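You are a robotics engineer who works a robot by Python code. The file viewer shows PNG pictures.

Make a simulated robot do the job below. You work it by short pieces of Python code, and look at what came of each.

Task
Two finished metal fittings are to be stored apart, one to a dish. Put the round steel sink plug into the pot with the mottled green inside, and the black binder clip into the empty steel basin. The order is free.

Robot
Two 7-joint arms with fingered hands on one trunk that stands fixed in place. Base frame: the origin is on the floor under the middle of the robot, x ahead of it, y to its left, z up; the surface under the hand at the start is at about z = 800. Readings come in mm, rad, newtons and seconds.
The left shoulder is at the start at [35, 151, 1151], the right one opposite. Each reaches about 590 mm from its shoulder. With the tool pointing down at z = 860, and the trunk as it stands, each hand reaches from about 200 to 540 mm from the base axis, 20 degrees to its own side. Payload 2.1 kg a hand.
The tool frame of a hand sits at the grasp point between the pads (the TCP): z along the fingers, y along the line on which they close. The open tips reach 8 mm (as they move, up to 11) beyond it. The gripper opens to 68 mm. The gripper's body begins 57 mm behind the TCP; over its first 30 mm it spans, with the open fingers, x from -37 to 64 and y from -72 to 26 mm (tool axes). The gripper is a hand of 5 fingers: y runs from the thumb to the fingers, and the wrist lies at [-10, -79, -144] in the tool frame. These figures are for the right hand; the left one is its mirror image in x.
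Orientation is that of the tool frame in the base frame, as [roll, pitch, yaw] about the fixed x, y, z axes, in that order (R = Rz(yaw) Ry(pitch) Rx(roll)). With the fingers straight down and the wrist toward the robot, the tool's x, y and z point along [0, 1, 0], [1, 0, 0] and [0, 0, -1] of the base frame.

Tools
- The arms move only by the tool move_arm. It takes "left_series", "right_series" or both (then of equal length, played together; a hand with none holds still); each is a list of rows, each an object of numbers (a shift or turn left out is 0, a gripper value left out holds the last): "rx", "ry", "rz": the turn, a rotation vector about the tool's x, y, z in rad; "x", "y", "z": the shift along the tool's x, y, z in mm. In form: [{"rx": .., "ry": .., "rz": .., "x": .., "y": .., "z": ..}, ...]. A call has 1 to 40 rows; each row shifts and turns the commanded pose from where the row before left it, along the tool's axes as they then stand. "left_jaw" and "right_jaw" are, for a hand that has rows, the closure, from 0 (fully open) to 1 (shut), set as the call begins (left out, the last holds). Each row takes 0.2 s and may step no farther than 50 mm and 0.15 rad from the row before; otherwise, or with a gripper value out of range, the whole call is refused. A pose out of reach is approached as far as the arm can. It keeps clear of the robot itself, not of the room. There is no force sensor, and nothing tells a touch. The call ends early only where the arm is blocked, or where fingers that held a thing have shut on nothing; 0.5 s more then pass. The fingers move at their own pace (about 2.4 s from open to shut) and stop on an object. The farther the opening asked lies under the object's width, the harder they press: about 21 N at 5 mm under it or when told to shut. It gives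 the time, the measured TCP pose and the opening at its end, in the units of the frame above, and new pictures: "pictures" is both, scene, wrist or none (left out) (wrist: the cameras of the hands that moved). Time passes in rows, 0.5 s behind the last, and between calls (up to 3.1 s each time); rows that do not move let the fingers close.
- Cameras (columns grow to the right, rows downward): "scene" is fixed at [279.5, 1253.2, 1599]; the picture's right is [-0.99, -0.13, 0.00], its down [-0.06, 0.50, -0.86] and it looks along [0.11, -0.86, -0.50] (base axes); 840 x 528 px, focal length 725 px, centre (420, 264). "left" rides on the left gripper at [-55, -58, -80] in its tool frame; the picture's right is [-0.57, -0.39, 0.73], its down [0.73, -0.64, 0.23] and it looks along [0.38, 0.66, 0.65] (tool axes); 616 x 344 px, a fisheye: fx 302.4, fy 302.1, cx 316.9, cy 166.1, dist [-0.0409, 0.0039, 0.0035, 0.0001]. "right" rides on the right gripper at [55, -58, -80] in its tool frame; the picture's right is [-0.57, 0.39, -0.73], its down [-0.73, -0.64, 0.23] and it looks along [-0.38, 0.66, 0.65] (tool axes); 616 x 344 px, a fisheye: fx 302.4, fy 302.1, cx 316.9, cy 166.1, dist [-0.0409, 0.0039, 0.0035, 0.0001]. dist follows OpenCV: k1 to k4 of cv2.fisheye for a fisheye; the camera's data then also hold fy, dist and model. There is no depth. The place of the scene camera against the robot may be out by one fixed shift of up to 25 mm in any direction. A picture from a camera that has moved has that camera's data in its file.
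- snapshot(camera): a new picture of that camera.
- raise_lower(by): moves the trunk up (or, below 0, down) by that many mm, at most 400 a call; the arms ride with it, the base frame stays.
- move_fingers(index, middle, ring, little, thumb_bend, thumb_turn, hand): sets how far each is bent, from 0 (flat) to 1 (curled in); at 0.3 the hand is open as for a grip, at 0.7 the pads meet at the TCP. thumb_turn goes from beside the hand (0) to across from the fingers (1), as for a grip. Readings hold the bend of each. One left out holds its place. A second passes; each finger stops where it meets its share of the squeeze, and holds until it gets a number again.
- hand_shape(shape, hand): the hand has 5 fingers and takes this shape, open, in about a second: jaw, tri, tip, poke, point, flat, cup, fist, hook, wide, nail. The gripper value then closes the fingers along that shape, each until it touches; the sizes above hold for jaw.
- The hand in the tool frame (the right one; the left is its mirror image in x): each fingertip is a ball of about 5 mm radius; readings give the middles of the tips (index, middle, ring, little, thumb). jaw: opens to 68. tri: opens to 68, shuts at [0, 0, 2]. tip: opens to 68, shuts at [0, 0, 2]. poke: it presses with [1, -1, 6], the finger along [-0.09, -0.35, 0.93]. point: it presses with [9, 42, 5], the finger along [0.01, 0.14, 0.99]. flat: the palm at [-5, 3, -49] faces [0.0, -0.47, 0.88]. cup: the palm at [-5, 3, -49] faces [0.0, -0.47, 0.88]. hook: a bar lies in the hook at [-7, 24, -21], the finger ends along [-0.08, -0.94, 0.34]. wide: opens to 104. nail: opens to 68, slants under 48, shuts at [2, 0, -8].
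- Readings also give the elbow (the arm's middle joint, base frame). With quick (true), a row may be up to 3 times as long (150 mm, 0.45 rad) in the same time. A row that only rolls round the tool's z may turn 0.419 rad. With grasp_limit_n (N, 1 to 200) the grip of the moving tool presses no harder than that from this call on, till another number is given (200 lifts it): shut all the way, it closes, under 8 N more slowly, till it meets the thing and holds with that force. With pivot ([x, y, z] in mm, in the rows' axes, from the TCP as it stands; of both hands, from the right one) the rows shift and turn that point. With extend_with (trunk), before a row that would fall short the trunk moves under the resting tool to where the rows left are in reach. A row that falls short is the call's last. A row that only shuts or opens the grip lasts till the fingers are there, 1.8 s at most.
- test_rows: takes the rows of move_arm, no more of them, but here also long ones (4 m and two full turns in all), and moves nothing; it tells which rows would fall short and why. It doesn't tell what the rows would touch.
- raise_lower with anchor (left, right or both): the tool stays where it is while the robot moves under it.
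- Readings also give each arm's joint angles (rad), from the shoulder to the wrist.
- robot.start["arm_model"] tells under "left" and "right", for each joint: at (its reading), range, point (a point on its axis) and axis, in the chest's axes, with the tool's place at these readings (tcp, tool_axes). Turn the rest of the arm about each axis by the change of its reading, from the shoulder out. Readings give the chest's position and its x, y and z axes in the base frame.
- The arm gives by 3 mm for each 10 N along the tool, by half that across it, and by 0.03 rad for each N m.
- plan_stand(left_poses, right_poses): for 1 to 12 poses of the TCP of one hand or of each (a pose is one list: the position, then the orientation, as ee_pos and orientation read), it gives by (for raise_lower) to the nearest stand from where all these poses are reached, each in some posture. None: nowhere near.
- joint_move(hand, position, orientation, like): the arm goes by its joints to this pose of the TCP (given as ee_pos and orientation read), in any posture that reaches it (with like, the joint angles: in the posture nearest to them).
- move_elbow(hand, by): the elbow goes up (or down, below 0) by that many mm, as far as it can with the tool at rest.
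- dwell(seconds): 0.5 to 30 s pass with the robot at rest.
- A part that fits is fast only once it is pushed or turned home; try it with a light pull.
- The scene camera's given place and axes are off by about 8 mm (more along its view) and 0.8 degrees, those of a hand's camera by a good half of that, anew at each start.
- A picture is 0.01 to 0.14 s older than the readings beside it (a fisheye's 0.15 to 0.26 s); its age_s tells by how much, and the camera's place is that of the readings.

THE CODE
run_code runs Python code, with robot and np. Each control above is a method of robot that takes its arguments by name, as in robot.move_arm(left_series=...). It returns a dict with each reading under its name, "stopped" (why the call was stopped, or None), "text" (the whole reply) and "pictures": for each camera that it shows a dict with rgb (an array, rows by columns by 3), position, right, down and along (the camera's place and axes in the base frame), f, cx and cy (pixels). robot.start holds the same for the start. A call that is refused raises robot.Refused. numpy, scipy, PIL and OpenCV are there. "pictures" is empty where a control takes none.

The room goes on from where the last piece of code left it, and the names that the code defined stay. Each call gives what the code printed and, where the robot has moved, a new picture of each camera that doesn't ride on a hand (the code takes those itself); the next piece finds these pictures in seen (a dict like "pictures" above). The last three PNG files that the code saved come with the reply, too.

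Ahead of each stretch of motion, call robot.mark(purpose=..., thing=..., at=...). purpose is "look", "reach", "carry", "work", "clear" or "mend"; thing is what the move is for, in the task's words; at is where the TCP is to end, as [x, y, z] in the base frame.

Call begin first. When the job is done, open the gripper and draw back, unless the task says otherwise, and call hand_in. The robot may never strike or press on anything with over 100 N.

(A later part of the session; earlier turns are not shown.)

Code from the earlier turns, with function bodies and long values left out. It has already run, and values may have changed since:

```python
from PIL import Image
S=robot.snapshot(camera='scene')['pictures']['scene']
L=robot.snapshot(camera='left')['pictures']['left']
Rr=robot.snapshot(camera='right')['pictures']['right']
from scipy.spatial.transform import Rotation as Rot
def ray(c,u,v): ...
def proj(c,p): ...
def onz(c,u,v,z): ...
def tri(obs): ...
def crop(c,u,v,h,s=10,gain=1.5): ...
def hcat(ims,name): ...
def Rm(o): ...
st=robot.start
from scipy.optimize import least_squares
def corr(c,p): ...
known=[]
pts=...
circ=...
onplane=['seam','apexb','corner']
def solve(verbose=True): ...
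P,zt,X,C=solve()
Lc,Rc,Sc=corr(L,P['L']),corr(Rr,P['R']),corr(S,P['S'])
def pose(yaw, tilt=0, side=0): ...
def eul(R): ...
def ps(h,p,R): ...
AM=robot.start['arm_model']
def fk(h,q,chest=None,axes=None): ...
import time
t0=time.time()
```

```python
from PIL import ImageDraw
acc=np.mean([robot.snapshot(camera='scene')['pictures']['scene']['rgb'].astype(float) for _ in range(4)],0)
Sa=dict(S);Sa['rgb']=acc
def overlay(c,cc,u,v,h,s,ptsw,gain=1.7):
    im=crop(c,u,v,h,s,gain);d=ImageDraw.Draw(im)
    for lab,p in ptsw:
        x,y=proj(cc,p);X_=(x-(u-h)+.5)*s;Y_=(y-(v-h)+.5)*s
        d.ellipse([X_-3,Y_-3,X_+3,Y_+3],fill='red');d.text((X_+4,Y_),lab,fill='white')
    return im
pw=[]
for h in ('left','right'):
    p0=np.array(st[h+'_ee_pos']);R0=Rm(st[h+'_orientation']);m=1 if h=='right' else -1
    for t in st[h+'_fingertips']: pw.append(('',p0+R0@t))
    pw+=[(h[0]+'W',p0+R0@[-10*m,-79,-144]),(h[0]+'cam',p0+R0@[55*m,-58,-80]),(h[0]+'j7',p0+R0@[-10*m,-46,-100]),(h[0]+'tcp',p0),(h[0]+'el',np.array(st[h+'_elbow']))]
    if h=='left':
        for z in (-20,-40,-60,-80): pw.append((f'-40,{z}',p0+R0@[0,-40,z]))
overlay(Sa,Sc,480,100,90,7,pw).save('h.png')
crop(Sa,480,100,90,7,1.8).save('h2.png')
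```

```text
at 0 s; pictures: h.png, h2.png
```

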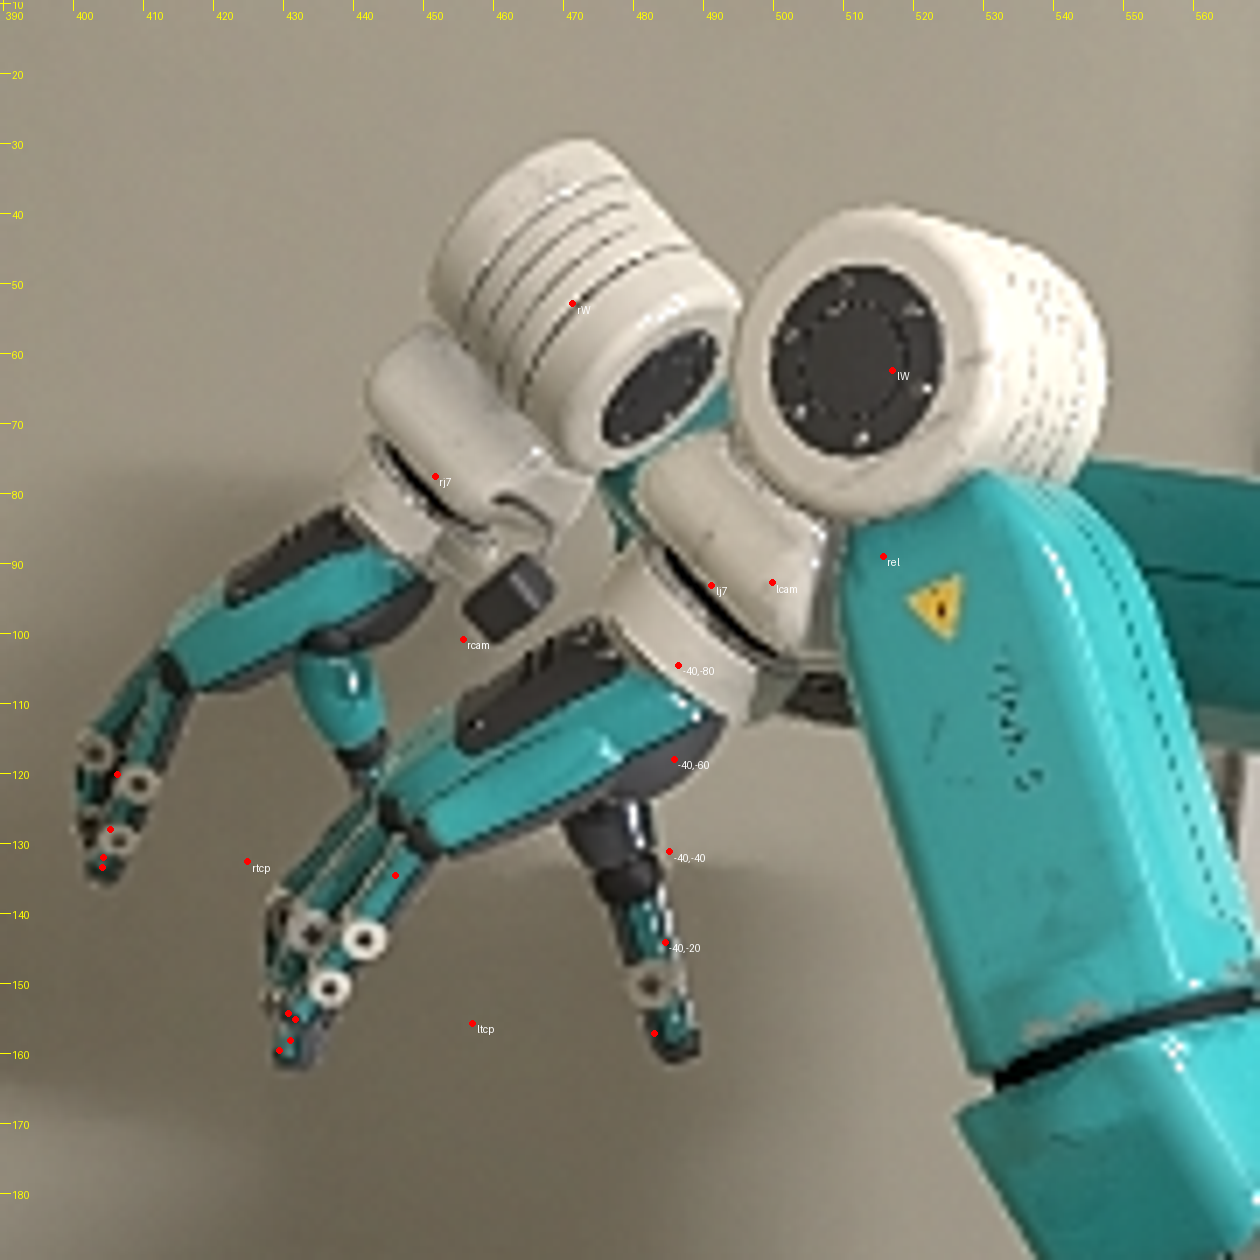

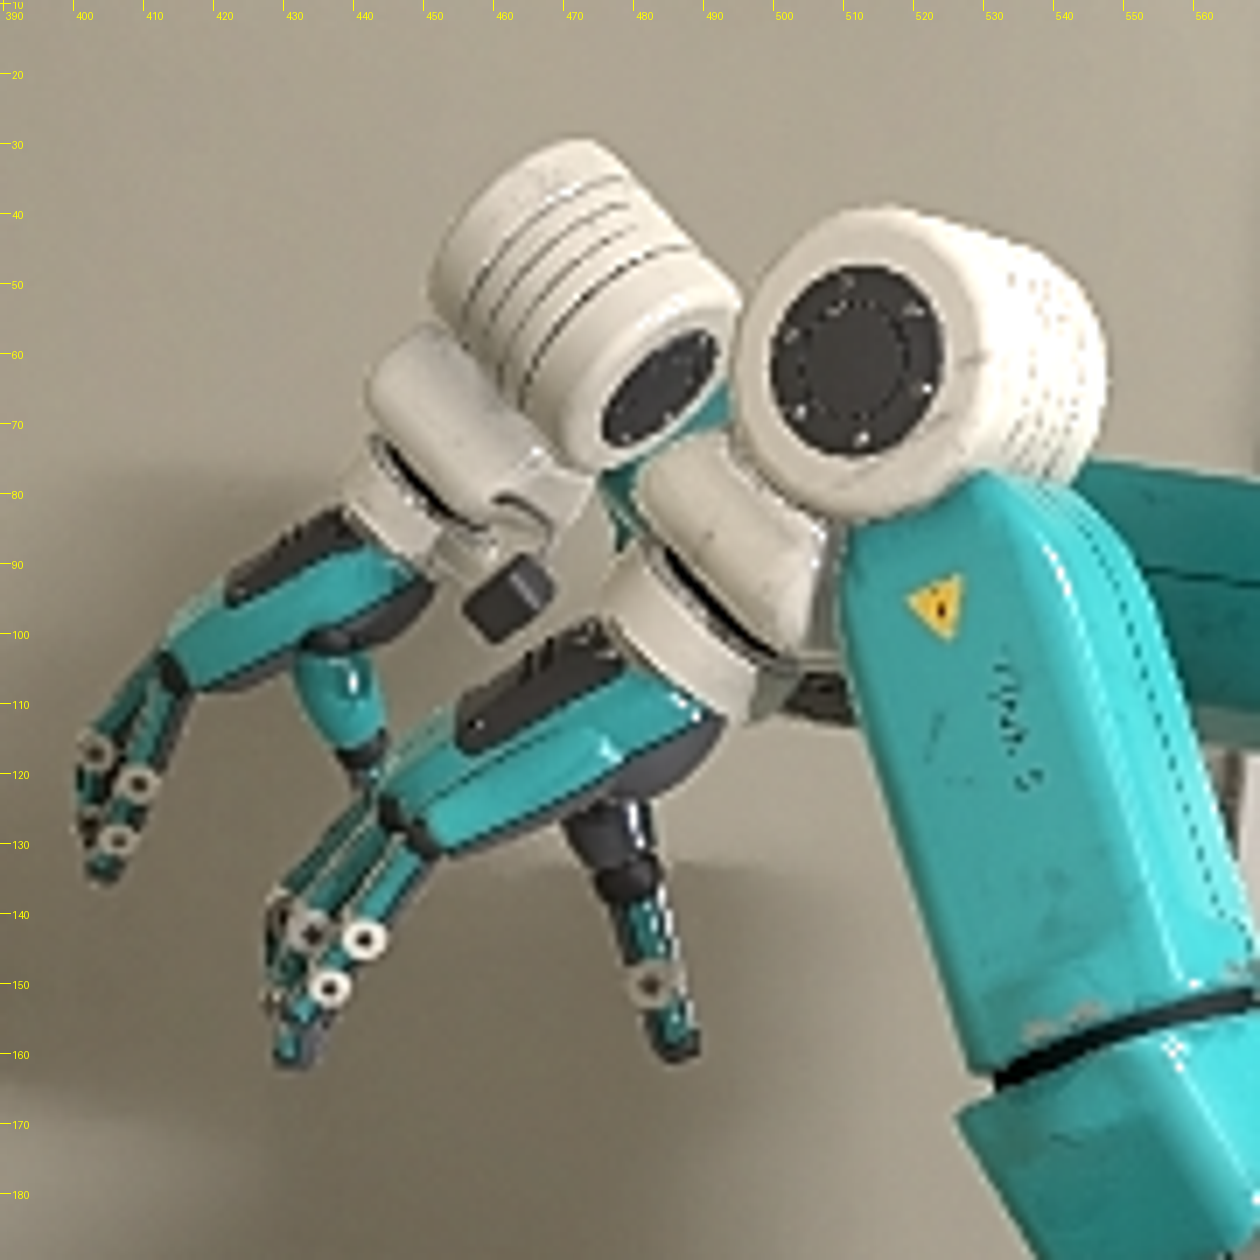

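```python
def by(h,p,R):
    return robot.plan_stand(**{h+'_poses':[list(map(float,p))+eul(R)]})['by']
Rp=pose(0,30); wv=Rp@np.array([10,-79,-144])
for wz in (1150,1050,1000,950,900,850,800,750,700):
    lo,hi=380,620; b=by('left',np.array([lo,151,wz])-wv,Rp); b0=b
    for _ in range(7):
        m=(lo+hi)/2; r=by('left',np.array([m,151,wz])-wv,Rp)
        if r is None: hi=m
        else: lo=m;b=r
    print(wz,round(lo),b,b0)
```

```text
1150 436 0.0 0.0
1050 448 -200.0 -100.0
1000 457 -200.0 -100.0
950 464 -300.0 -200.0
900 474 -300.0 -200.0
850 478 -300.0 -200.0
800 474 -300.0 -300.0
750 464 -300.0 -300.0
700 449 -300.0 -300.0
at 0 s; pictures: scene
```

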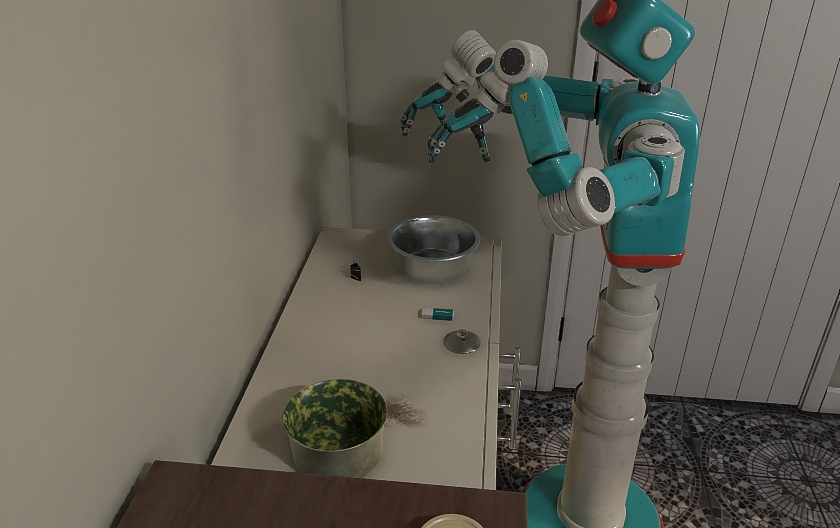

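```python
def rows_from(p0,R0,poses):
    rows=[]
    for p,R in poses:
        d=R0.T@(np.array(p)-p0); rv=Rot.from_matrix(R0.T@R).as_rotvec()
        rows.append(dict(x=float(d[0]),y=float(d[1]),z=float(d[2]),rx=float(rv[0]),ry=float(rv[1]),rz=float(rv[2])))
        p0,R0=np.array(p,float),R
    return rows
def cur(h,r=None):
    r=r or st
    return np.array(r[h+'_ee_pos'],float),Rm(r[h+'_orientation'])
for wx in (430,440,450,455,460,470,490):
    r=robot.test_rows(left_series=rows_from(*cur('left'),[(np.array([wx,151,1150])-wv,Rp)]))
    print(wx,r['text'])
print(r.keys())
```

```text
430 every row is in reach
left fingertips at the last pose, as now bent (base frame): [[602.0, 135.0, 1083.0], [603.0, 146.0, 1083.0], [602.0, 157.0, 1085.0], [594.0, 167.0, 1095.0], [535.0, 139.0, 1045.0]]
440 every row is in reach
left fingertips at the last pose, as now bent (base frame): [[612.0, 135.0, 1083.0], [613.0, 146.0, 1083.0], [612.0, 157.0, 1085.0], [604.0, 167.0, 1095.0], [545.0, 139.0, 1045.0]]
450 every row is in reach
left fingertips at the last pose, as now bent (base frame): [[622.0, 135.0, 1083.0], [623.0, 146.0, 1083.0], [622.0, 157.0, 1085.0], [614.0, 167.0, 1095.0], [555.0, 139.0, 1045.0]]
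455 every row is in reach
left fingertips at the last pose, as now bent (base frame): [[627.0, 135.0, 1083.0], [628.0, 146.0, 1083.0], [627.0, 157.0, 1085.0], [619.0, 167.0, 1095.0], [560.0, 139.0, 1045.0]]
460 every row is in reach
left fingertips at the last pose, as now bent (base frame): [[632.0, 135.0, 1083.0], [633.0, 146.0, 1083.0], [632.0, 157.0, 1085.0], [624.0, 167.0, 1095.0], [565.0, 139.0, 1045.0]]
470 left hand would fall short: row 1 (row 1: the arm is stretched; short by 12.0 mm and 0.017 rad; no clear posture reaches the last pose from here; with extend_with the robot looks for a place from which the rows are in reach)
left fingertips at the last pose, as now bent (base frame): [[642.0, 135.0, 1083.0], [643.0, 146.0, 1083.0], [642.0, 157.0, 1085.0], [634.0, 167.0, 1095.0], [575.0, 139.0, 1045.0]]
490 left hand would fall short: row 1 (row 1: the arm is stretched; short by 40.0 mm and 0.07 rad; no clear posture reaches the last pose from here; with extend_with the robot looks for a place from which the rows are in reach)
left fingertips at the last pose, as now bent (base frame): [[662.0, 135.0, 1083.0], [663.0, 146.0, 1083.0], [662.0, 157.0, 1086.0], [654.0, 167.0, 1095.0], [595.0, 139.0, 1046.0]]
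dict_keys(['stopped', 'text', 'left hand would fall short', 'left fingertips at the last pose, as now bent (base frame)', 'pictures'])
at 0 s; pictures: scene
```

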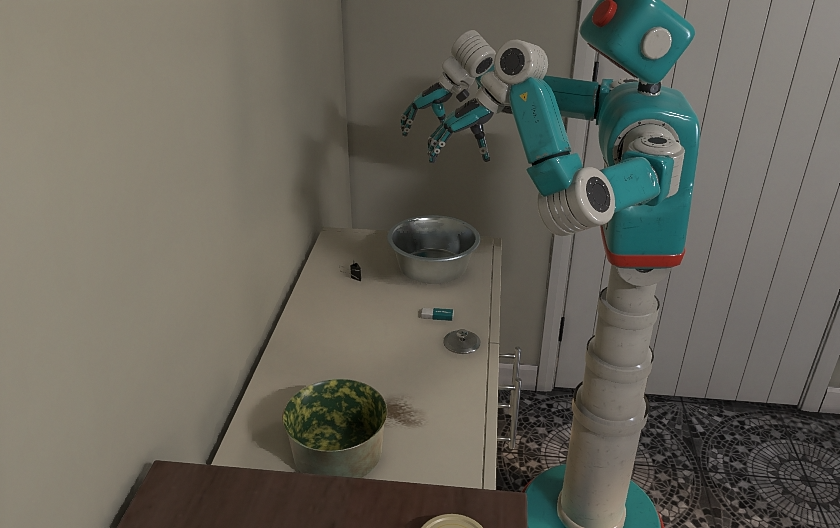

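```python
print('skirting',onz(Sc,520,390,0),onz(Sc,820,414,0))
print('counter front',onz(Sc,502,240,798),onz(Sc,496,488,798),'back',onz(Sc,210,463,798))
for z in (800,850,900,950,1000):
    print(z,'brown S',onz(Sc,155,461,z).round(0),onz(Sc,527,492,z).round(0),'L',onz(Lc,258,304,z).round(0),onz(Lc,274,343,z).round(0),onz(Lc,275,221,z).round(0))
print('counter end L',onz(Lc,306,223,798),onz(Lc,366,343,798))
print(robot.plan_stand(left_poses=[[328,180,821]+eul(pose(15,0)),[485,460,832]+eul(pose(35,20))])['text'])
```

```text
skirting [ 1.59016436e+02 -6.28121749e+02 -2.27373675e-13] [-792.33427962 -617.92901121    0.        ]
counter front [ 259.31687962 -213.7340541   798.        ] [257.58581    514.68617626 798.        ] back [681.65780151 513.8413004  798.        ]
800 brown S [764. 521. 800.] [214. 519. 800.] L [608. 859. 800.] [480. 854. 800.] [759. 660. 800.]
850 brown S [734. 565. 850.] [218. 564. 850.] L [574. 787. 850.] [459. 783. 850.] [708. 609. 850.]
900 brown S [705. 610. 900.] [223. 608. 900.] L [539. 716. 900.] [438. 712. 900.] [658. 559. 900.]
950 brown S [675. 655. 950.] [227. 653. 950.] L [505. 644. 950.] [418. 641. 950.] [608. 508. 950.]
1000 brown S [ 646.  699. 1000.] [ 232.  698. 1000.] L [ 471.  573. 1000.] [ 397.  570. 1000.] [ 557.  458. 1000.]
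counter end L [673.83004011 567.18610167 798.        ] [356.38114737 572.47528022 798.        ]
by: -300.0
at 0 s; pictures: scene
```

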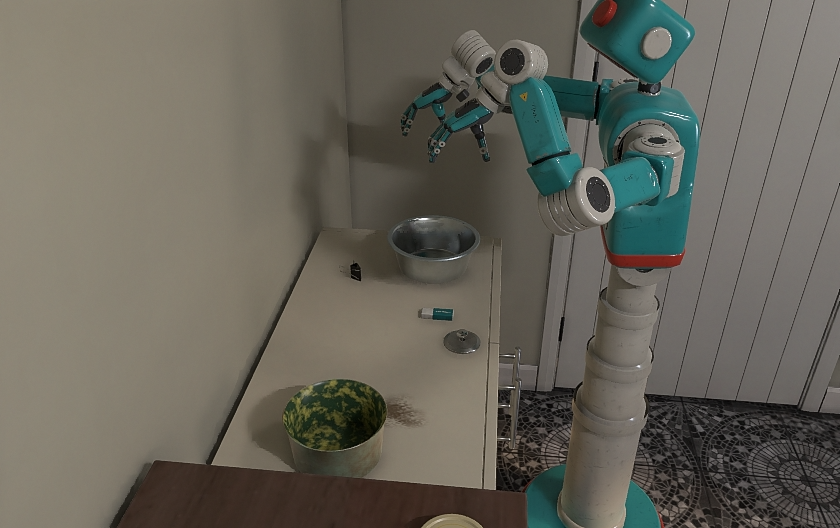

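```python
from scipy.interpolate import PchipInterpolator
def path(p0,R0,wps,vmax=40,wmax=0.12,n=None):
    Ps=[np.array(p0,float)]+[np.array(w[0],float) for w in wps]; Rs=[R0]+[w[1] for w in wps]
    rv=[Rot.from_matrix(R0.T@R).as_rotvec() for R in Rs]
    s=[0]
    for i in range(1,len(Ps)):
        s.append(s[-1]+max(np.linalg.norm(Ps[i]-Ps[i-1])/vmax,Rot.from_matrix(Rs[i-1].T@Rs[i]).magnitude()/wmax,1e-3))
    f=PchipInterpolator(s,np.hstack([Ps,rv]))
    u=np.linspace(0,s[-1],600);V=f(u);dV=np.diff(V,axis=0)
    a=np.concatenate([[0],np.cumsum(np.maximum(np.linalg.norm(dV[:,:3],axis=1)/vmax,np.linalg.norm(dV[:,3:],axis=1)/wmax)+1e-9)])
    n=n or int(np.ceil(a[-1]+2.2))
    w=np.array([min(1,(i+0.7)/2,(n-i-0.4)/3) for i in range(n)]);c=np.cumsum(w)/w.sum()*a[-1]
    V=f(np.interp(c,a,u))
    return [(v[:3],R0@Rot.from_rotvec(v[3:]).as_matrix()) for v in V]
def show(r):
    global st
    st=r
    print('stopped',r['stopped'])
    for k in ('time_s','left_ee_pos','left_orientation','left_width','left_bend','left_fingertips','left_joint angles','left_elbow','right_ee_pos','right_elbow','chest position','chest axes'):
        if k in r: print(k,r[k])
pr=path(*cur('right'),[([340,-290,1125],pose(-20))],vmax=45)
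pl=path(*cur('left'),[([328,179,1105],pose(15))],n=len(pr))
t=robot.test_rows(left_series=rows_from(*cur('left'),pl),right_series=rows_from(*cur('right'),pr));print(t['text'])
if 'every row' in t['text']:
    robot.mark(purpose='reach',thing='round steel sink plug',at=[328,179,821])
    r=robot.hand_shape(shape='tri',hand='left');print(r['text'])
    r=robot.move_arm(left_series=rows_from(*cur('left'),pl),right_series=rows_from(*cur('right'),pr),left_jaw=0.3,pictures='wrist');show(r)
    L1=r['pictures']['left'];L1['g']='L';R1=r['pictures']['right'];R1['g']='R';st1=r
    Image.fromarray(L1['rgb']).resize((1232,688),Image.LANCZOS).save('l.png')
    Image.fromarray(R1['rgb']).resize((1232,688),Image.LANCZOS).save('r.png')
```

```text
every row is in reach
left fingertips at the last pose, as now bent (base frame): [[363.0, 183.0, 1104.0], [362.0, 194.0, 1103.0], [359.0, 205.0, 1106.0], [354.0, 214.0, 1118.0], [288.0, 167.0, 1105.0]]
right fingertips at the last pose, as now bent (base frame): [[375.0, -300.0, 1124.0], [373.0, -311.0, 1123.0], [369.0, -321.0, 1126.0], [363.0, -330.0, 1138.0], [302.0, -278.0, 1125.0]]
time_s: 0.9
left_ee_pos: [342.0, 238.6, 1189.8]
left_orientation: [-3.14, 0.001, 1.57]
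left_width: 64.2
left_shape: tri
left_bend: [0.31, 0.3, 0.92, 0.91, 0.33, 0.97]
left_fingertips: [[-6.2, 38.6, 2.3], [5.6, 39.1, 2.8], [17.6, -5.1, -32.7], [23.9, -5.8, -37.2], [-0.6, -38.6, 0.9]]
left_joint angles: [1.609, 0.972, -0.581, 1.785, 1.271, -2.021, 0.559]
left_elbow: [169.1, 321.5, 1168.7]
right_ee_pos: [415.4, -3.8, 1129.7]
right_orientation: [-3.14, 0.001, 1.571]
right_width: 67.8
right_shape: jaw
right_bend: [0.3, 0.3, 0.3, 0.3, 0.3, 0.97]
right_fingertips: [[3.3, 37.8, 1.8], [-6.4, 38.7, 3.0], [-18.0, 38.4, -0.5], [-27.7, 37.6, -12.2], [0.5, -38.7, 2.0]]
right_joint angles: [1.635, 0.169, -0.974, 1.447, 0.845, -1.862, 0.965]
right_elbow: [257.8, -166.8, 1163.5]
trunk travel left (down, up): [-391.0, 512.0]
chest position: [21.2, 1.6, 1152.4]
chest axes: [[0.9975, -0.0001, -0.0709], [0.0, 1.0, -0.0015], [0.0709, 0.0015, 0.9975]]
stopped None
time_s 4.0
left_ee_pos [326.0, 176.7, 1106.1]
left_orientation [3.14, -0.003, 1.832]
left_width 50.0
left_bend [0.41, 0.42, 0.95, 0.96, 0.41, 0.99]
left_fingertips [[-5.5, 29.8, 3.6], [6.0, 27.6, 3.6], [15.4, -5.0, -35.7], [24.1, -5.3, -40.3], [-0.3, -29.2, 1.9]]
left_joint angles [1.628, 1.059, -1.044, 2.232, 1.225, -1.852, 1.264]
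left_elbow [162.9, 329.5, 1167.0]
right_ee_pos [338.3, -290.5, 1124.4]
right_elbow [104.0, -356.7, 1166.7]
chest position [19.0, 0.1, 1152.8]
chest axes [[0.9976, 0.0, -0.0696], [0.0, 1.0, 0.0004], [0.0696, -0.0004, 0.9976]]
at 4 s; pictures: scene, l.png, r.png
```

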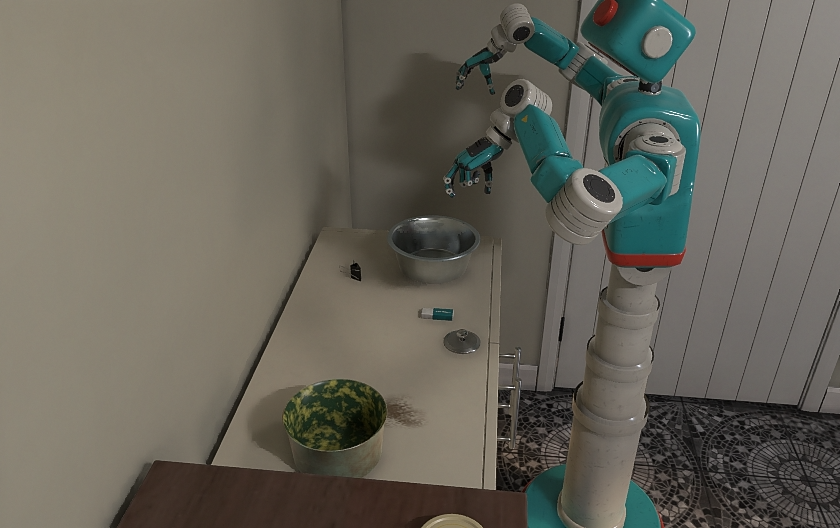

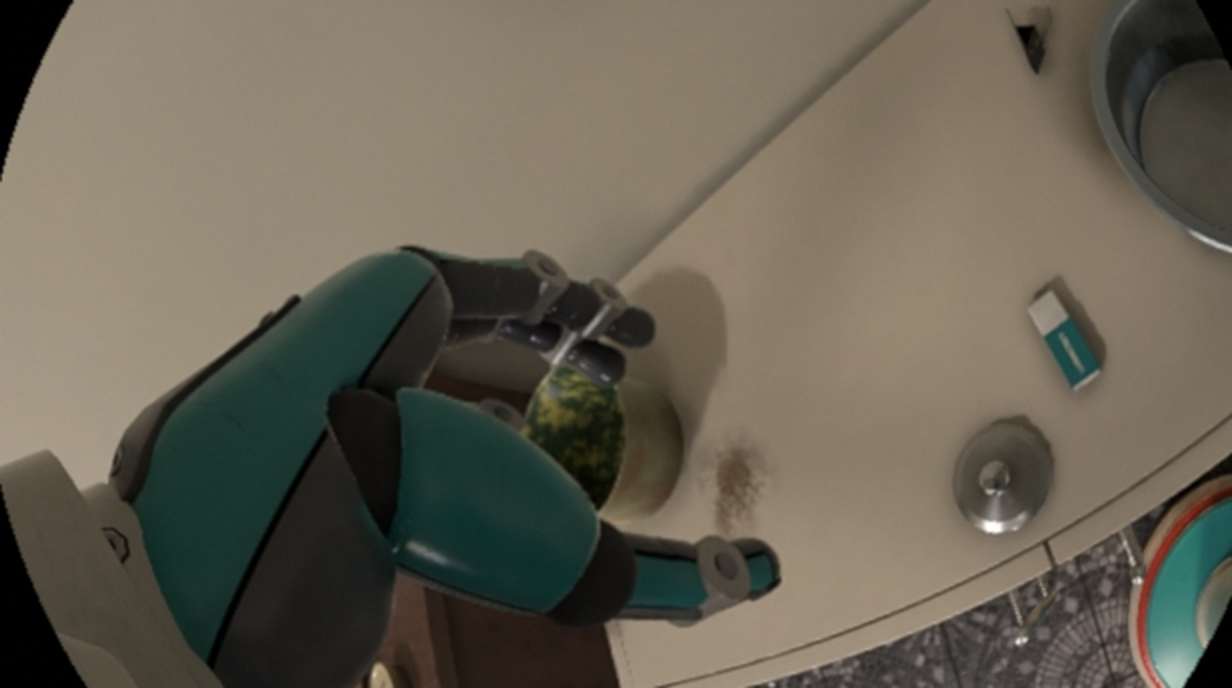

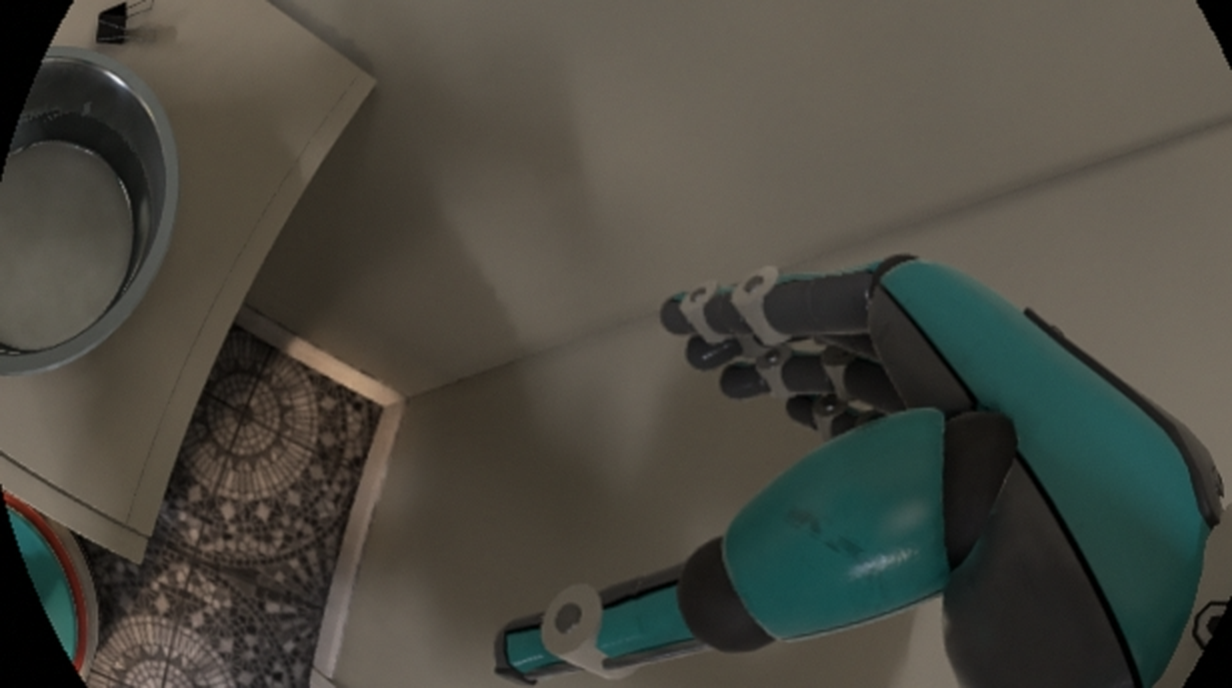

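```python
def snap(cam):
    c=robot.snapshot(camera=cam)['pictures'][cam];c['g']=cam[0].upper();return c
L1=snap('left');R1=snap('right');S1=snap('scene')
robot.mark(purpose='reach',thing='round steel sink plug',at=[328,179,821])
r=robot.raise_lower(by=-220);show(r);st2=r
L2=snap('left');R2=snap('right');S2=snap('scene')
Image.fromarray(L2['rgb']).resize((1232,688),Image.LANCZOS).save('l.png')
hcat([crop(L1,502,238,35,7),crop(L1,532,168,35,7),crop(L1,515,25,25,7),crop(R1,60,20,25,7)],'c.png')
```

```text
stopped None
time_s 7.2
left_ee_pos [325.7, 177.4, 885.7]
left_orientation [3.14, -0.003, 1.832]
left_width 50.0
left_bend [0.41, 0.42, 0.95, 0.96, 0.41, 0.99]
left_fingertips [[-5.5, 29.8, 3.6], [6.0, 27.6, 3.6], [15.4, -5.0, -35.7], [24.1, -5.3, -40.3], [-0.3, -29.2, 1.9]]
left_joint angles [1.573, 1.045, -0.77, 2.361, 1.258, -2.012, 1.302]
left_elbow [188.1, 332.2, 925.4]
right_ee_pos [338.2, -290.6, 905.8]
right_elbow [123.7, -360.2, 921.5]
chest position [46.4, -1.0, 932.6]
chest axes [[0.9815, 0.0001, -0.1916], [0.0, 1.0, 0.0004], [0.1916, -0.0004, 0.9815]]
at 7 s; pictures: scene, l.png, c.png
```

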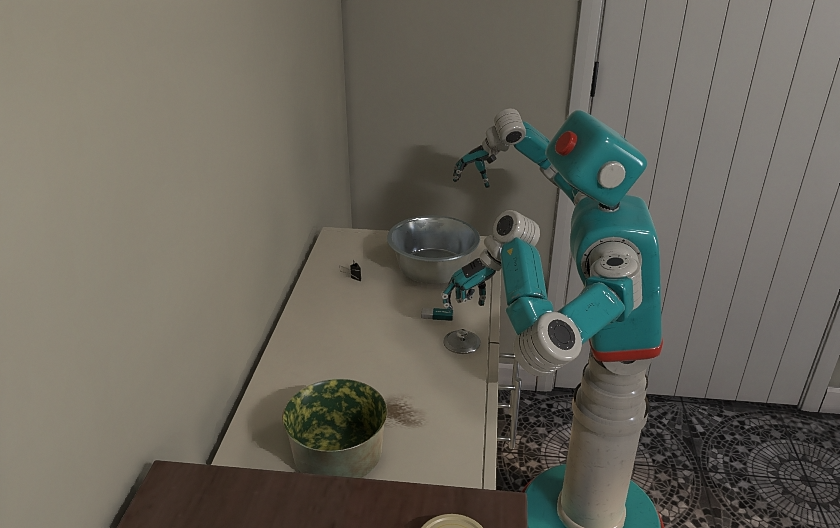

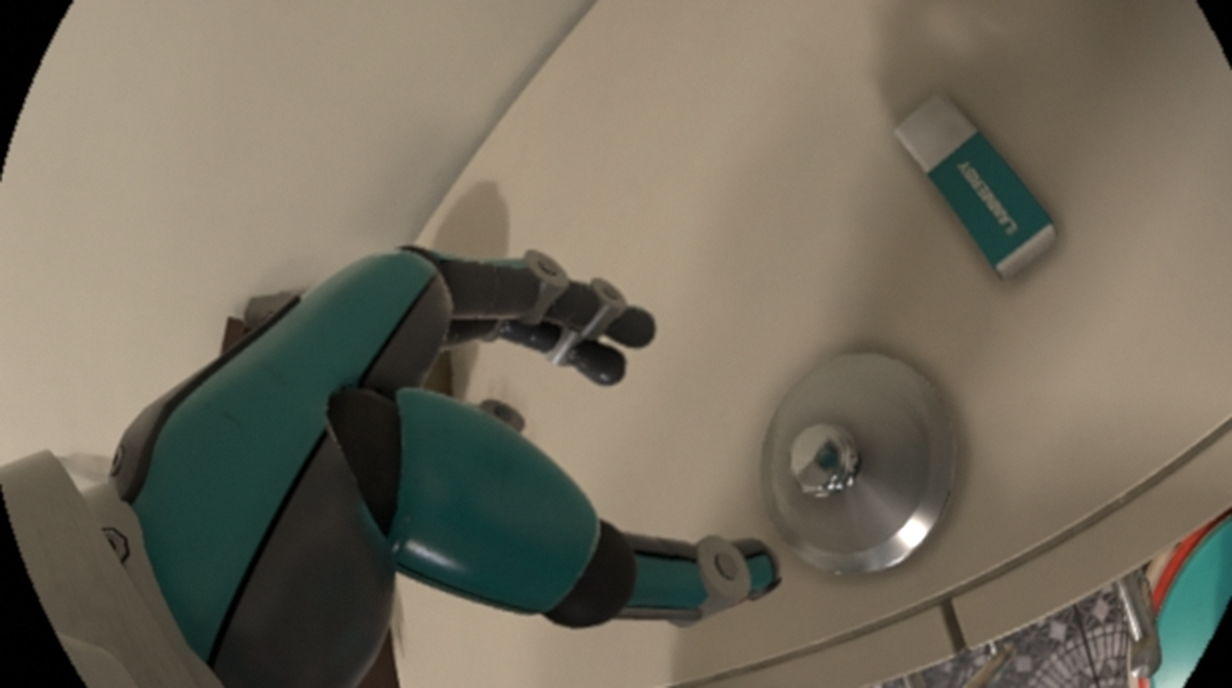

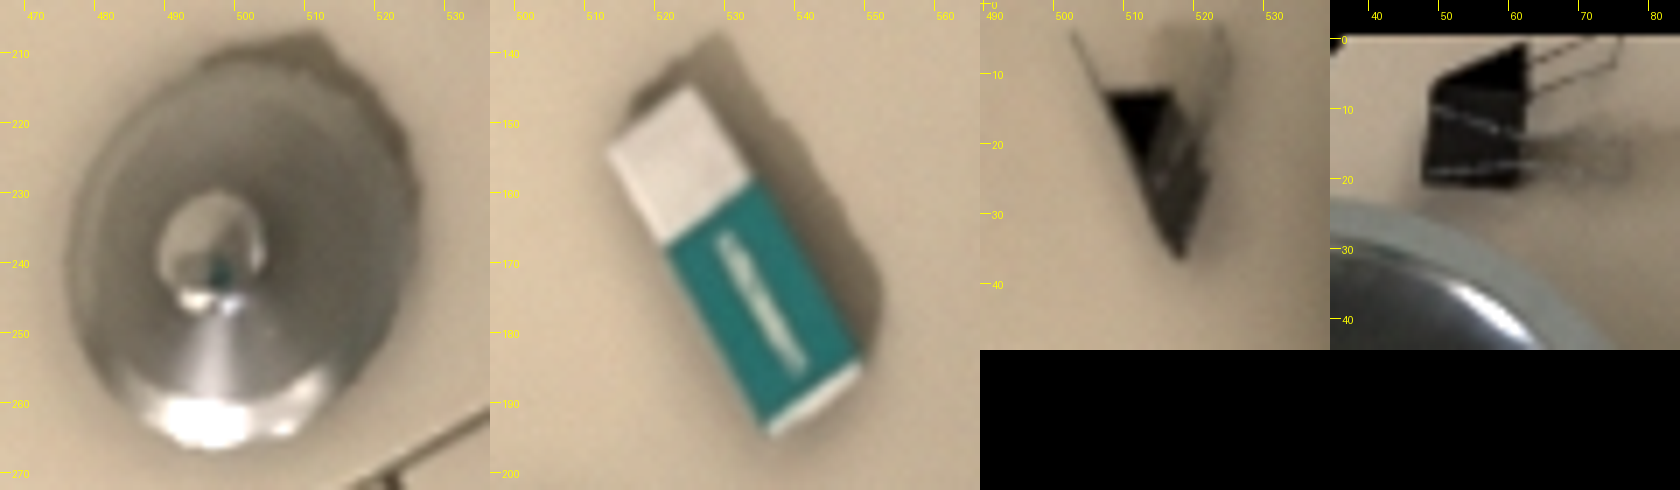

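```python
hcat([crop(L2,430,232,62,6),crop(L2,487,93,50,6),crop(L2,305,172,30,8,2)],'c.png')
hcat([crop(L1,300,225,50,7),crop(L2,475,302,20,8),crop(L1,523,272,20,8),crop(R1,185,42,20,8)],'c2.png')
```

```text
at 7 s; pictures: c.png, c2.png
```

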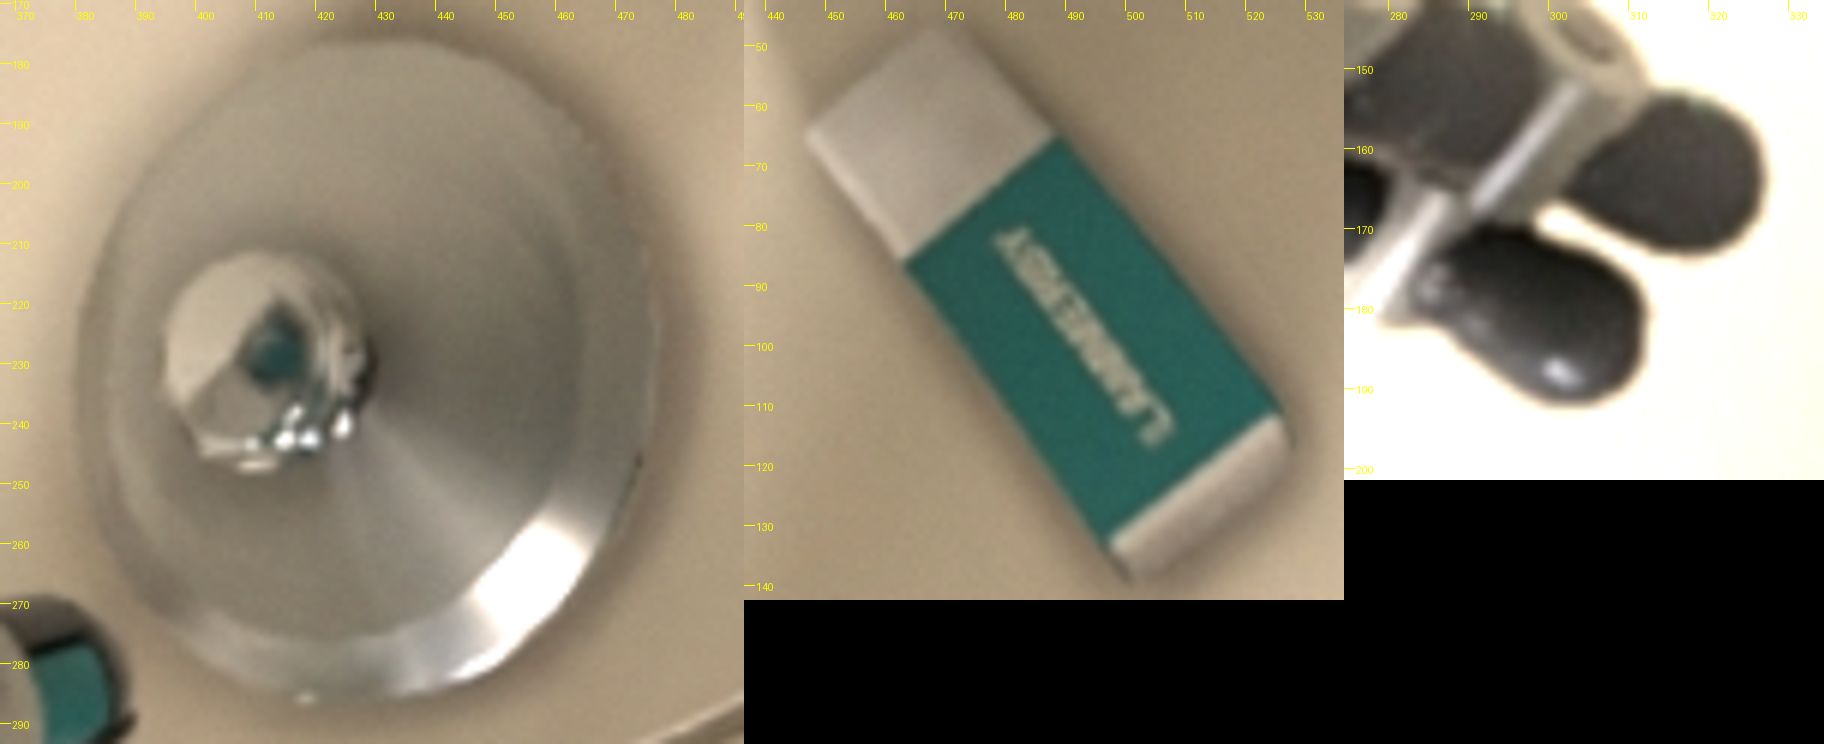

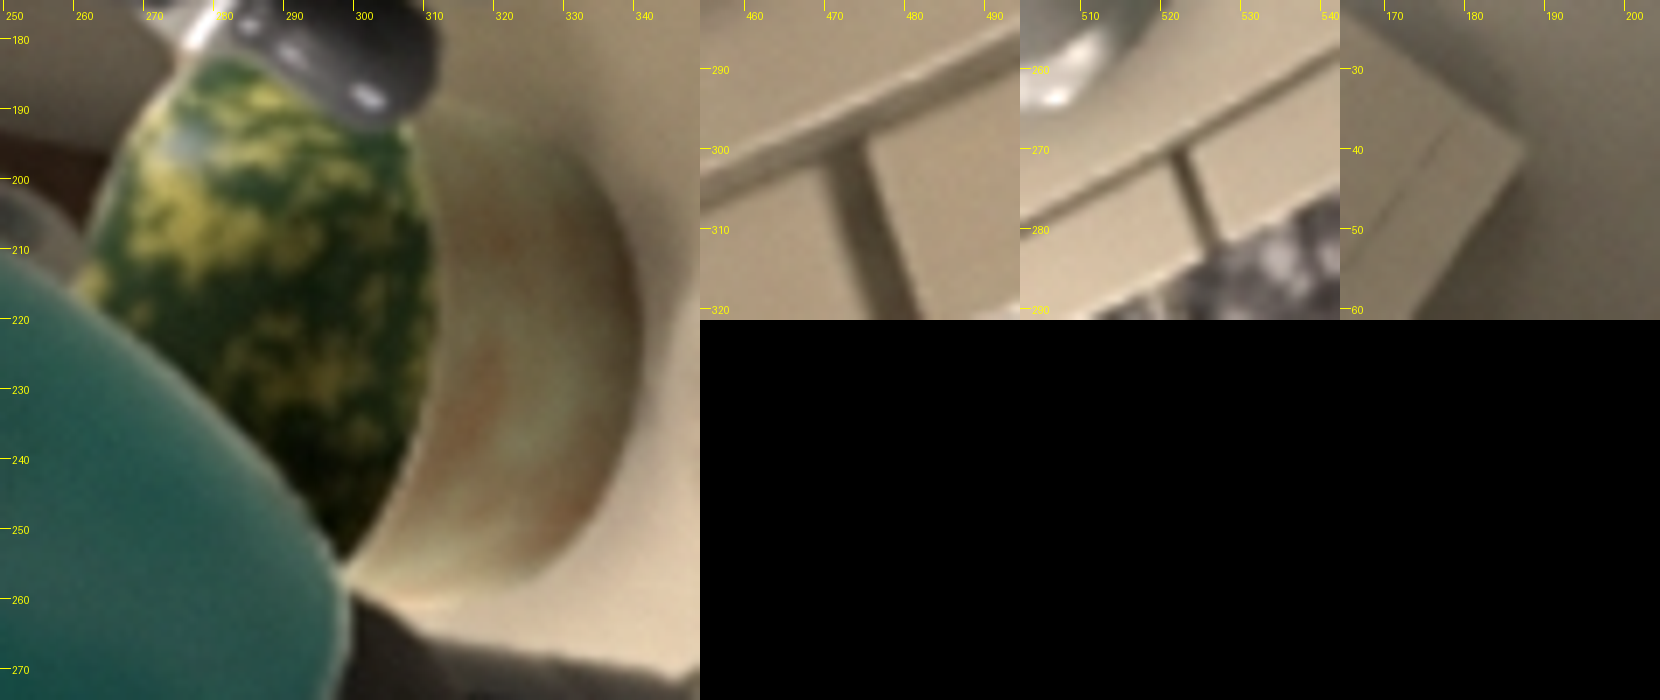

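```python
pts['erA']+=[(L1,524.8,144.5),(L2,470,45)]
pts['erB']+=[(L1,513,154),(L2,446.5,65)]
pts['erC']+=[(L1,535.7,194),(L2,497,133)]
pts['erD']+=[(L1,549.5,184),(L2,525,111.5)]
pts['knob']+=[(L1,496.7,238.5),(L2,411,230)]
pts['seam']+=[(L1,522,269.5),(L2,471.5,299)]
pts['apexb']+=[(L1,518,36.5),(R1,48.3,21)]
pts['apext']=[(S,360,267.5),(R1,49,7),(L1,513,26)]
pts['bkL']=[(S,349.7,264.5),(R1,62.5,0.5),(L1,507,12.7),(Rr,208,167),(L,502.5,32)]
pts['bkR']=[(S,356,262),(R1,63,8),(L1,517,12.5),(Rr,209,178),(L,510.5,30)]
pts['corner']+=[(R1,188,40)]
circ['disc'][1].extend([(L2,*p) for p in [(430,175.5),(380,232),(477,228),(425,286),(392,198),(458,185),(460,270),(391,268)]]+[(L1,*p) for p in [(476,240),(526,234),(497,266.5),(515,258)]])
circ['pot'][1].extend([(L1,*p) for p in [(312,220),(308,240),(301,253),(309,197),(267,195),(261.5,210)]])
circ['potb']=([496,474,800,70],[(L1,*p) for p in [(341.5,223),(336,245),(325,257),(334,200)]]+[(L,*p) for p in [(394.5,258),(388,238),(389,278)]]+[(S,*p) for p in [(297,471),(365,476),(376,465)]])
for t,o in zip(st2['left_fingertips'][:2],[(317.5,163.3),(302.5,182.5)]):
    known.append((L2,cur('left',st2)[0]+cur('left',st2)[1]@np.array(t),o,1.5))
P,zt,X,C=solve()
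for c in (L1,L2): print(onz(corr(c,P['L']),*pts['knob'][2 if c is L1 else 3][1:],X['knob'][2]))
```

```text
cost 37.927727568679465 n 214 table 796.4773863763464 1.4005295849297374
S [-8.83050e+00 -1.57623e+01 -4.36300e-01 -1.72000e-02  1.76000e-02
  4.40000e-03]
L [-1.6511e+00  9.0030e-01 -1.6654e+00 -4.5000e-03  3.0000e-04  3.6000e-03]
R [-3.2766e+00  5.7900e-02  3.4302e+00  6.9000e-03  2.6000e-03  1.8000e-03]
erA [409.9  92.3 809. ] [1.1 0.7 1.5]
erB [409.3 113.6 809.8] [1.  0.7 1.4]
erC [349.4 113.  811.3] [0.8 0.7 1.8]
erD [349.6  92.1 810.5] [0.9 0.7 1.8]
knob [327.3 180.4 820.3] [0.7 0.8 1.5]
seam [277.6 170.1 796.3] [0.7 0.8 1.4]
apexb [551.   -4.3 796.7] [1.4 1.2 1.5]
corner [ 683.5 -226.7  796.3] [2.2 1.9 1.6]
apext [548.8  -3.2 829.5] [1.5 1.4 1.7]
bkL [571.6 -12.8 830.6] [1.5 1.3 1.7]
bkR [560.8 -24.6 830.5] [1.5 1.2 1.7]
pot [497.1 474.8 879.   75.6] [1.6 1.5 1.3 0.5]
basin [405.1 -76.3 873.2  97. ] [1.1 1.2 1.8 0.7]
basinb [405.6 -77.7 800.5  70.7] [1.5 1.5 2.4 0.8]
disc [327.9 180.8 800.8  34.1] [0.6 0.7 1.2 0.3]
potb [497.9 476.1 799.   65.3] [1.7 1.6 3.6 1.9]
[327.5235309  180.58534462 820.346788  ]
[327.03988381 180.35314588 820.346788  ]
at 7 s; pictures: none, as the robot has not moved
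```

```python
def shoulder():
    return np.array(st['chest position'])+np.array(st['chest axes']).T@np.array(AM['left']['point'][1])
W=np.array([10,-79.2,-143.9]); ax=np.array([0,0.602,0.798])
def hand_balls(op=29):
    B=[(W,36),(np.array([-58,-64,-86.]),15),(np.array([-35,-56,-86.]),12),(np.array([-15,-50,-84.]),12)]
    e1=np.array([1,0,0.]);e2=np.cross(ax,e1)
    for a in np.linspace(0,2*np.pi,12,endpoint=False):
        d=np.cos(a)*e1+np.sin(a)*e2
        B+=[(W+ax*44+d*16,11),(W+ax*64+d*15,6),(W+ax*72+d*15,6)]
    for x in (-3,10,22): B+=[(np.array([x,-34,-72.]),12)]
    for x in (-5,10,26): B+=[(np.array([x,-22,-67.]),12),(np.array([x,0,-58.]),12),(np.array([x,18,-48.]),12)]
    for t in np.linspace(0,1,5):
        B+=[(np.array([-4,-24,-55.])*(1-t)+t*np.array([0,-op,2.]),11*(1-t)+6*t)]
        for x in (-6,6): B+=[(np.array([x,max(op,24)+4,-25.])*(1-t)+t*np.array([x,op,3.]),6)]
    B+=[(np.array([18,8,-15.]),7),(np.array([28,6,-20.]),7),(np.array([18,18,-20.]),7)]
    return B
def clear_dish(p,R,c,rt,rb,op=29):
    out=[]
    for q,rad in hand_balls(op):
        w=p+R@q; rr=np.hypot(*(w[:2]-c[:2])); a=np.array([rb,800]);b=np.array([rt,c[2]]);x=np.array([rr,w[2]])
        t=np.clip((x-a)@(b-a)/((b-a)@(b-a)),0,1); out.append((np.linalg.norm(x-a-t*(b-a))-rad,q.round(0)))
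    return min(out,key=lambda o:o[0])
sh=shoulder();print(sh)
p,R,js=fk('left',st['left_joint angles'],st['chest position'],st['chest axes']);print(p,st['left_ee_pos'])
best=[]
for yaw in (15,25,35,45,55):
  for tilt in (8,11,14,17,20):
    for d in (0,5,10,15,20):
      for sdw in (-10,-5,0,5):
        u=np.array([np.cos(.64),np.sin(.64),0]);v=np.array([-u[1],u[0],0])
        R=pose(yaw,tilt);tl=np.radians(tilt)
        p=np.array([497.3,475.2,800+24*np.cos(tl)+34*np.sin(tl)+2])-d*u+sdw*v
        reach=np.linalg.norm(p+R@W-sh)
        if reach<417:
            c=clear_dish(p,R,C['pot'],74.5,63)
            best.append((round(c[0],1),yaw,tilt,d,sdw,round(reach),p.round(0),c[1]))
best.sort(key=lambda b:-b[0])
for tl in (8,11,14,17,20):
    for b in [b for b in best if b[2]==tl][:3]:print(b)
```

```text
[ 60.86637 148.20139 930.03946]
[320.85290745 175.17437061 888.18011618] [325.7, 177.4, 885.7]
(np.float64(4.5), 35, 14, 20, -10, 415, array([487., 455., 834.]), array([ -3., -34., -72.]))
(np.float64(4.4), 35, 14, 20, -5, 415, array([484., 459., 834.]), array([ 22., -34., -72.]))
(np.float64(4.3), 45, 14, 20, -10, 414, array([487., 455., 834.]), array([ 22., -34., -72.]))
(np.float64(3.8), 35, 17, 15, -10, 413, array([491., 458., 835.]), array([ -3., -34., -72.]))
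(np.float64(3.5), 35, 17, 15, -5, 413, array([488., 462., 835.]), array([ 22., -34., -72.]))
(np.float64(3.3), 45, 17, 15, -10, 413, array([491., 458., 835.]), array([ 22., -34., -72.]))
(np.float64(4.7), 45, 20, 5, -5, 417, array([496., 468., 836.]), array([ 22., -34., -72.]))
(np.float64(4.2), 45, 20, 5, 0, 417, array([493., 472., 836.]), array([ 22., -34., -72.]))
(np.float64(3.5), 45, 20, 5, 5, 417, array([490., 476., 836.]), array([ 22., -34., -72.]))
at 7 s; pictures: none, as the robot has not moved
```

```python
def go(wps,jaw=None,vmax=40,wmax=0.12,n=None,hold=0,**kw):
    rows=rows_from(*cur('left'),path(*cur('left'),wps,vmax,wmax,n))+[{'x':0}]*hold
    t=robot.test_rows(left_series=rows)
    if 'every row' not in t['text']:
        print(t['text']); raise RuntimeError('not in reach')
    if jaw is not None: kw['left_jaw']=jaw
    r=robot.move_arm(left_series=rows,**kw);show(r);return r
def view(name='l.png'):
    c=snap('left');Image.fromarray(np.clip(c['rgb']*1.4,0,255).astype(np.uint8)).resize((1232,688),Image.LANCZOS).save(name);return c
robot.mark(purpose='reach',thing='round steel sink plug',at=[327.3,180.4,821])
go([([327.3,180.4,821],pose(15))],vmax=22)
L3=view('l0.png')
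if np.linalg.norm(cur('left')[0]-[327.3,180.4,821])<3:
    r=robot.move_arm(left_series=[{'x':0}],left_jaw=1.0,grasp_limit_n=14);show(r)
    L4=view()
crop(snap('scene'),470,320,50,8).save('s.png')
```

```text
stopped None
time_s 8.6
left_ee_pos [327.8, 180.4, 820.3]
left_orientation [3.141, 0.004, 1.831]
left_width 50.0
left_bend [0.41, 0.42, 0.95, 0.96, 0.41, 0.99]
left_fingertips [[-5.5, 29.8, 3.6], [6.0, 27.6, 3.6], [15.4, -5.0, -35.7], [24.1, -5.3, -40.3], [-0.3, -29.2, 1.9]]
left_joint angles [1.449, 1.203, -1.009, 2.471, 1.056, -1.735, 1.375]
left_elbow [161.4, 347.6, 912.0]
right_ee_pos [338.6, -290.5, 905.4]
right_elbow [124.3, -360.7, 919.5]
chest position [46.7, -0.3, 932.4]
chest axes [[0.9814, 0.0001, -0.1922], [0.0, 1.0, 0.0003], [0.1922, -0.0003, 0.9814]]
stopped None
time_s 10.9
left_ee_pos [327.9, 180.4, 820.3]
left_orientation [3.141, 0.006, 1.831]
left_width 10.6
left_bend [0.67, 0.7, 0.98, 1.0, 0.62, 1.0]
left_fingertips [[-6.3, 7.6, 2.3], [7.2, 5.8, 2.2], [16.0, -4.8, -39.9], [23.7, -5.3, -43.5], [-0.4, -9.2, 1.2]]
left_joint angles [1.449, 1.203, -1.009, 2.471, 1.056, -1.735, 1.377]
left_elbow [161.4, 347.6, 912.0]
right_ee_pos [337.7, -290.2, 904.9]
right_elbow [124.3, -360.7, 919.5]
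chest position [46.8, -0.3, 932.4]
chest axes [[0.9813, 0.0001, -0.1922], [0.0, 1.0, 0.0003], [0.1922, -0.0003, 0.9813]]
at 11 s; pictures: scene, l0.png, l.png, s.png
```

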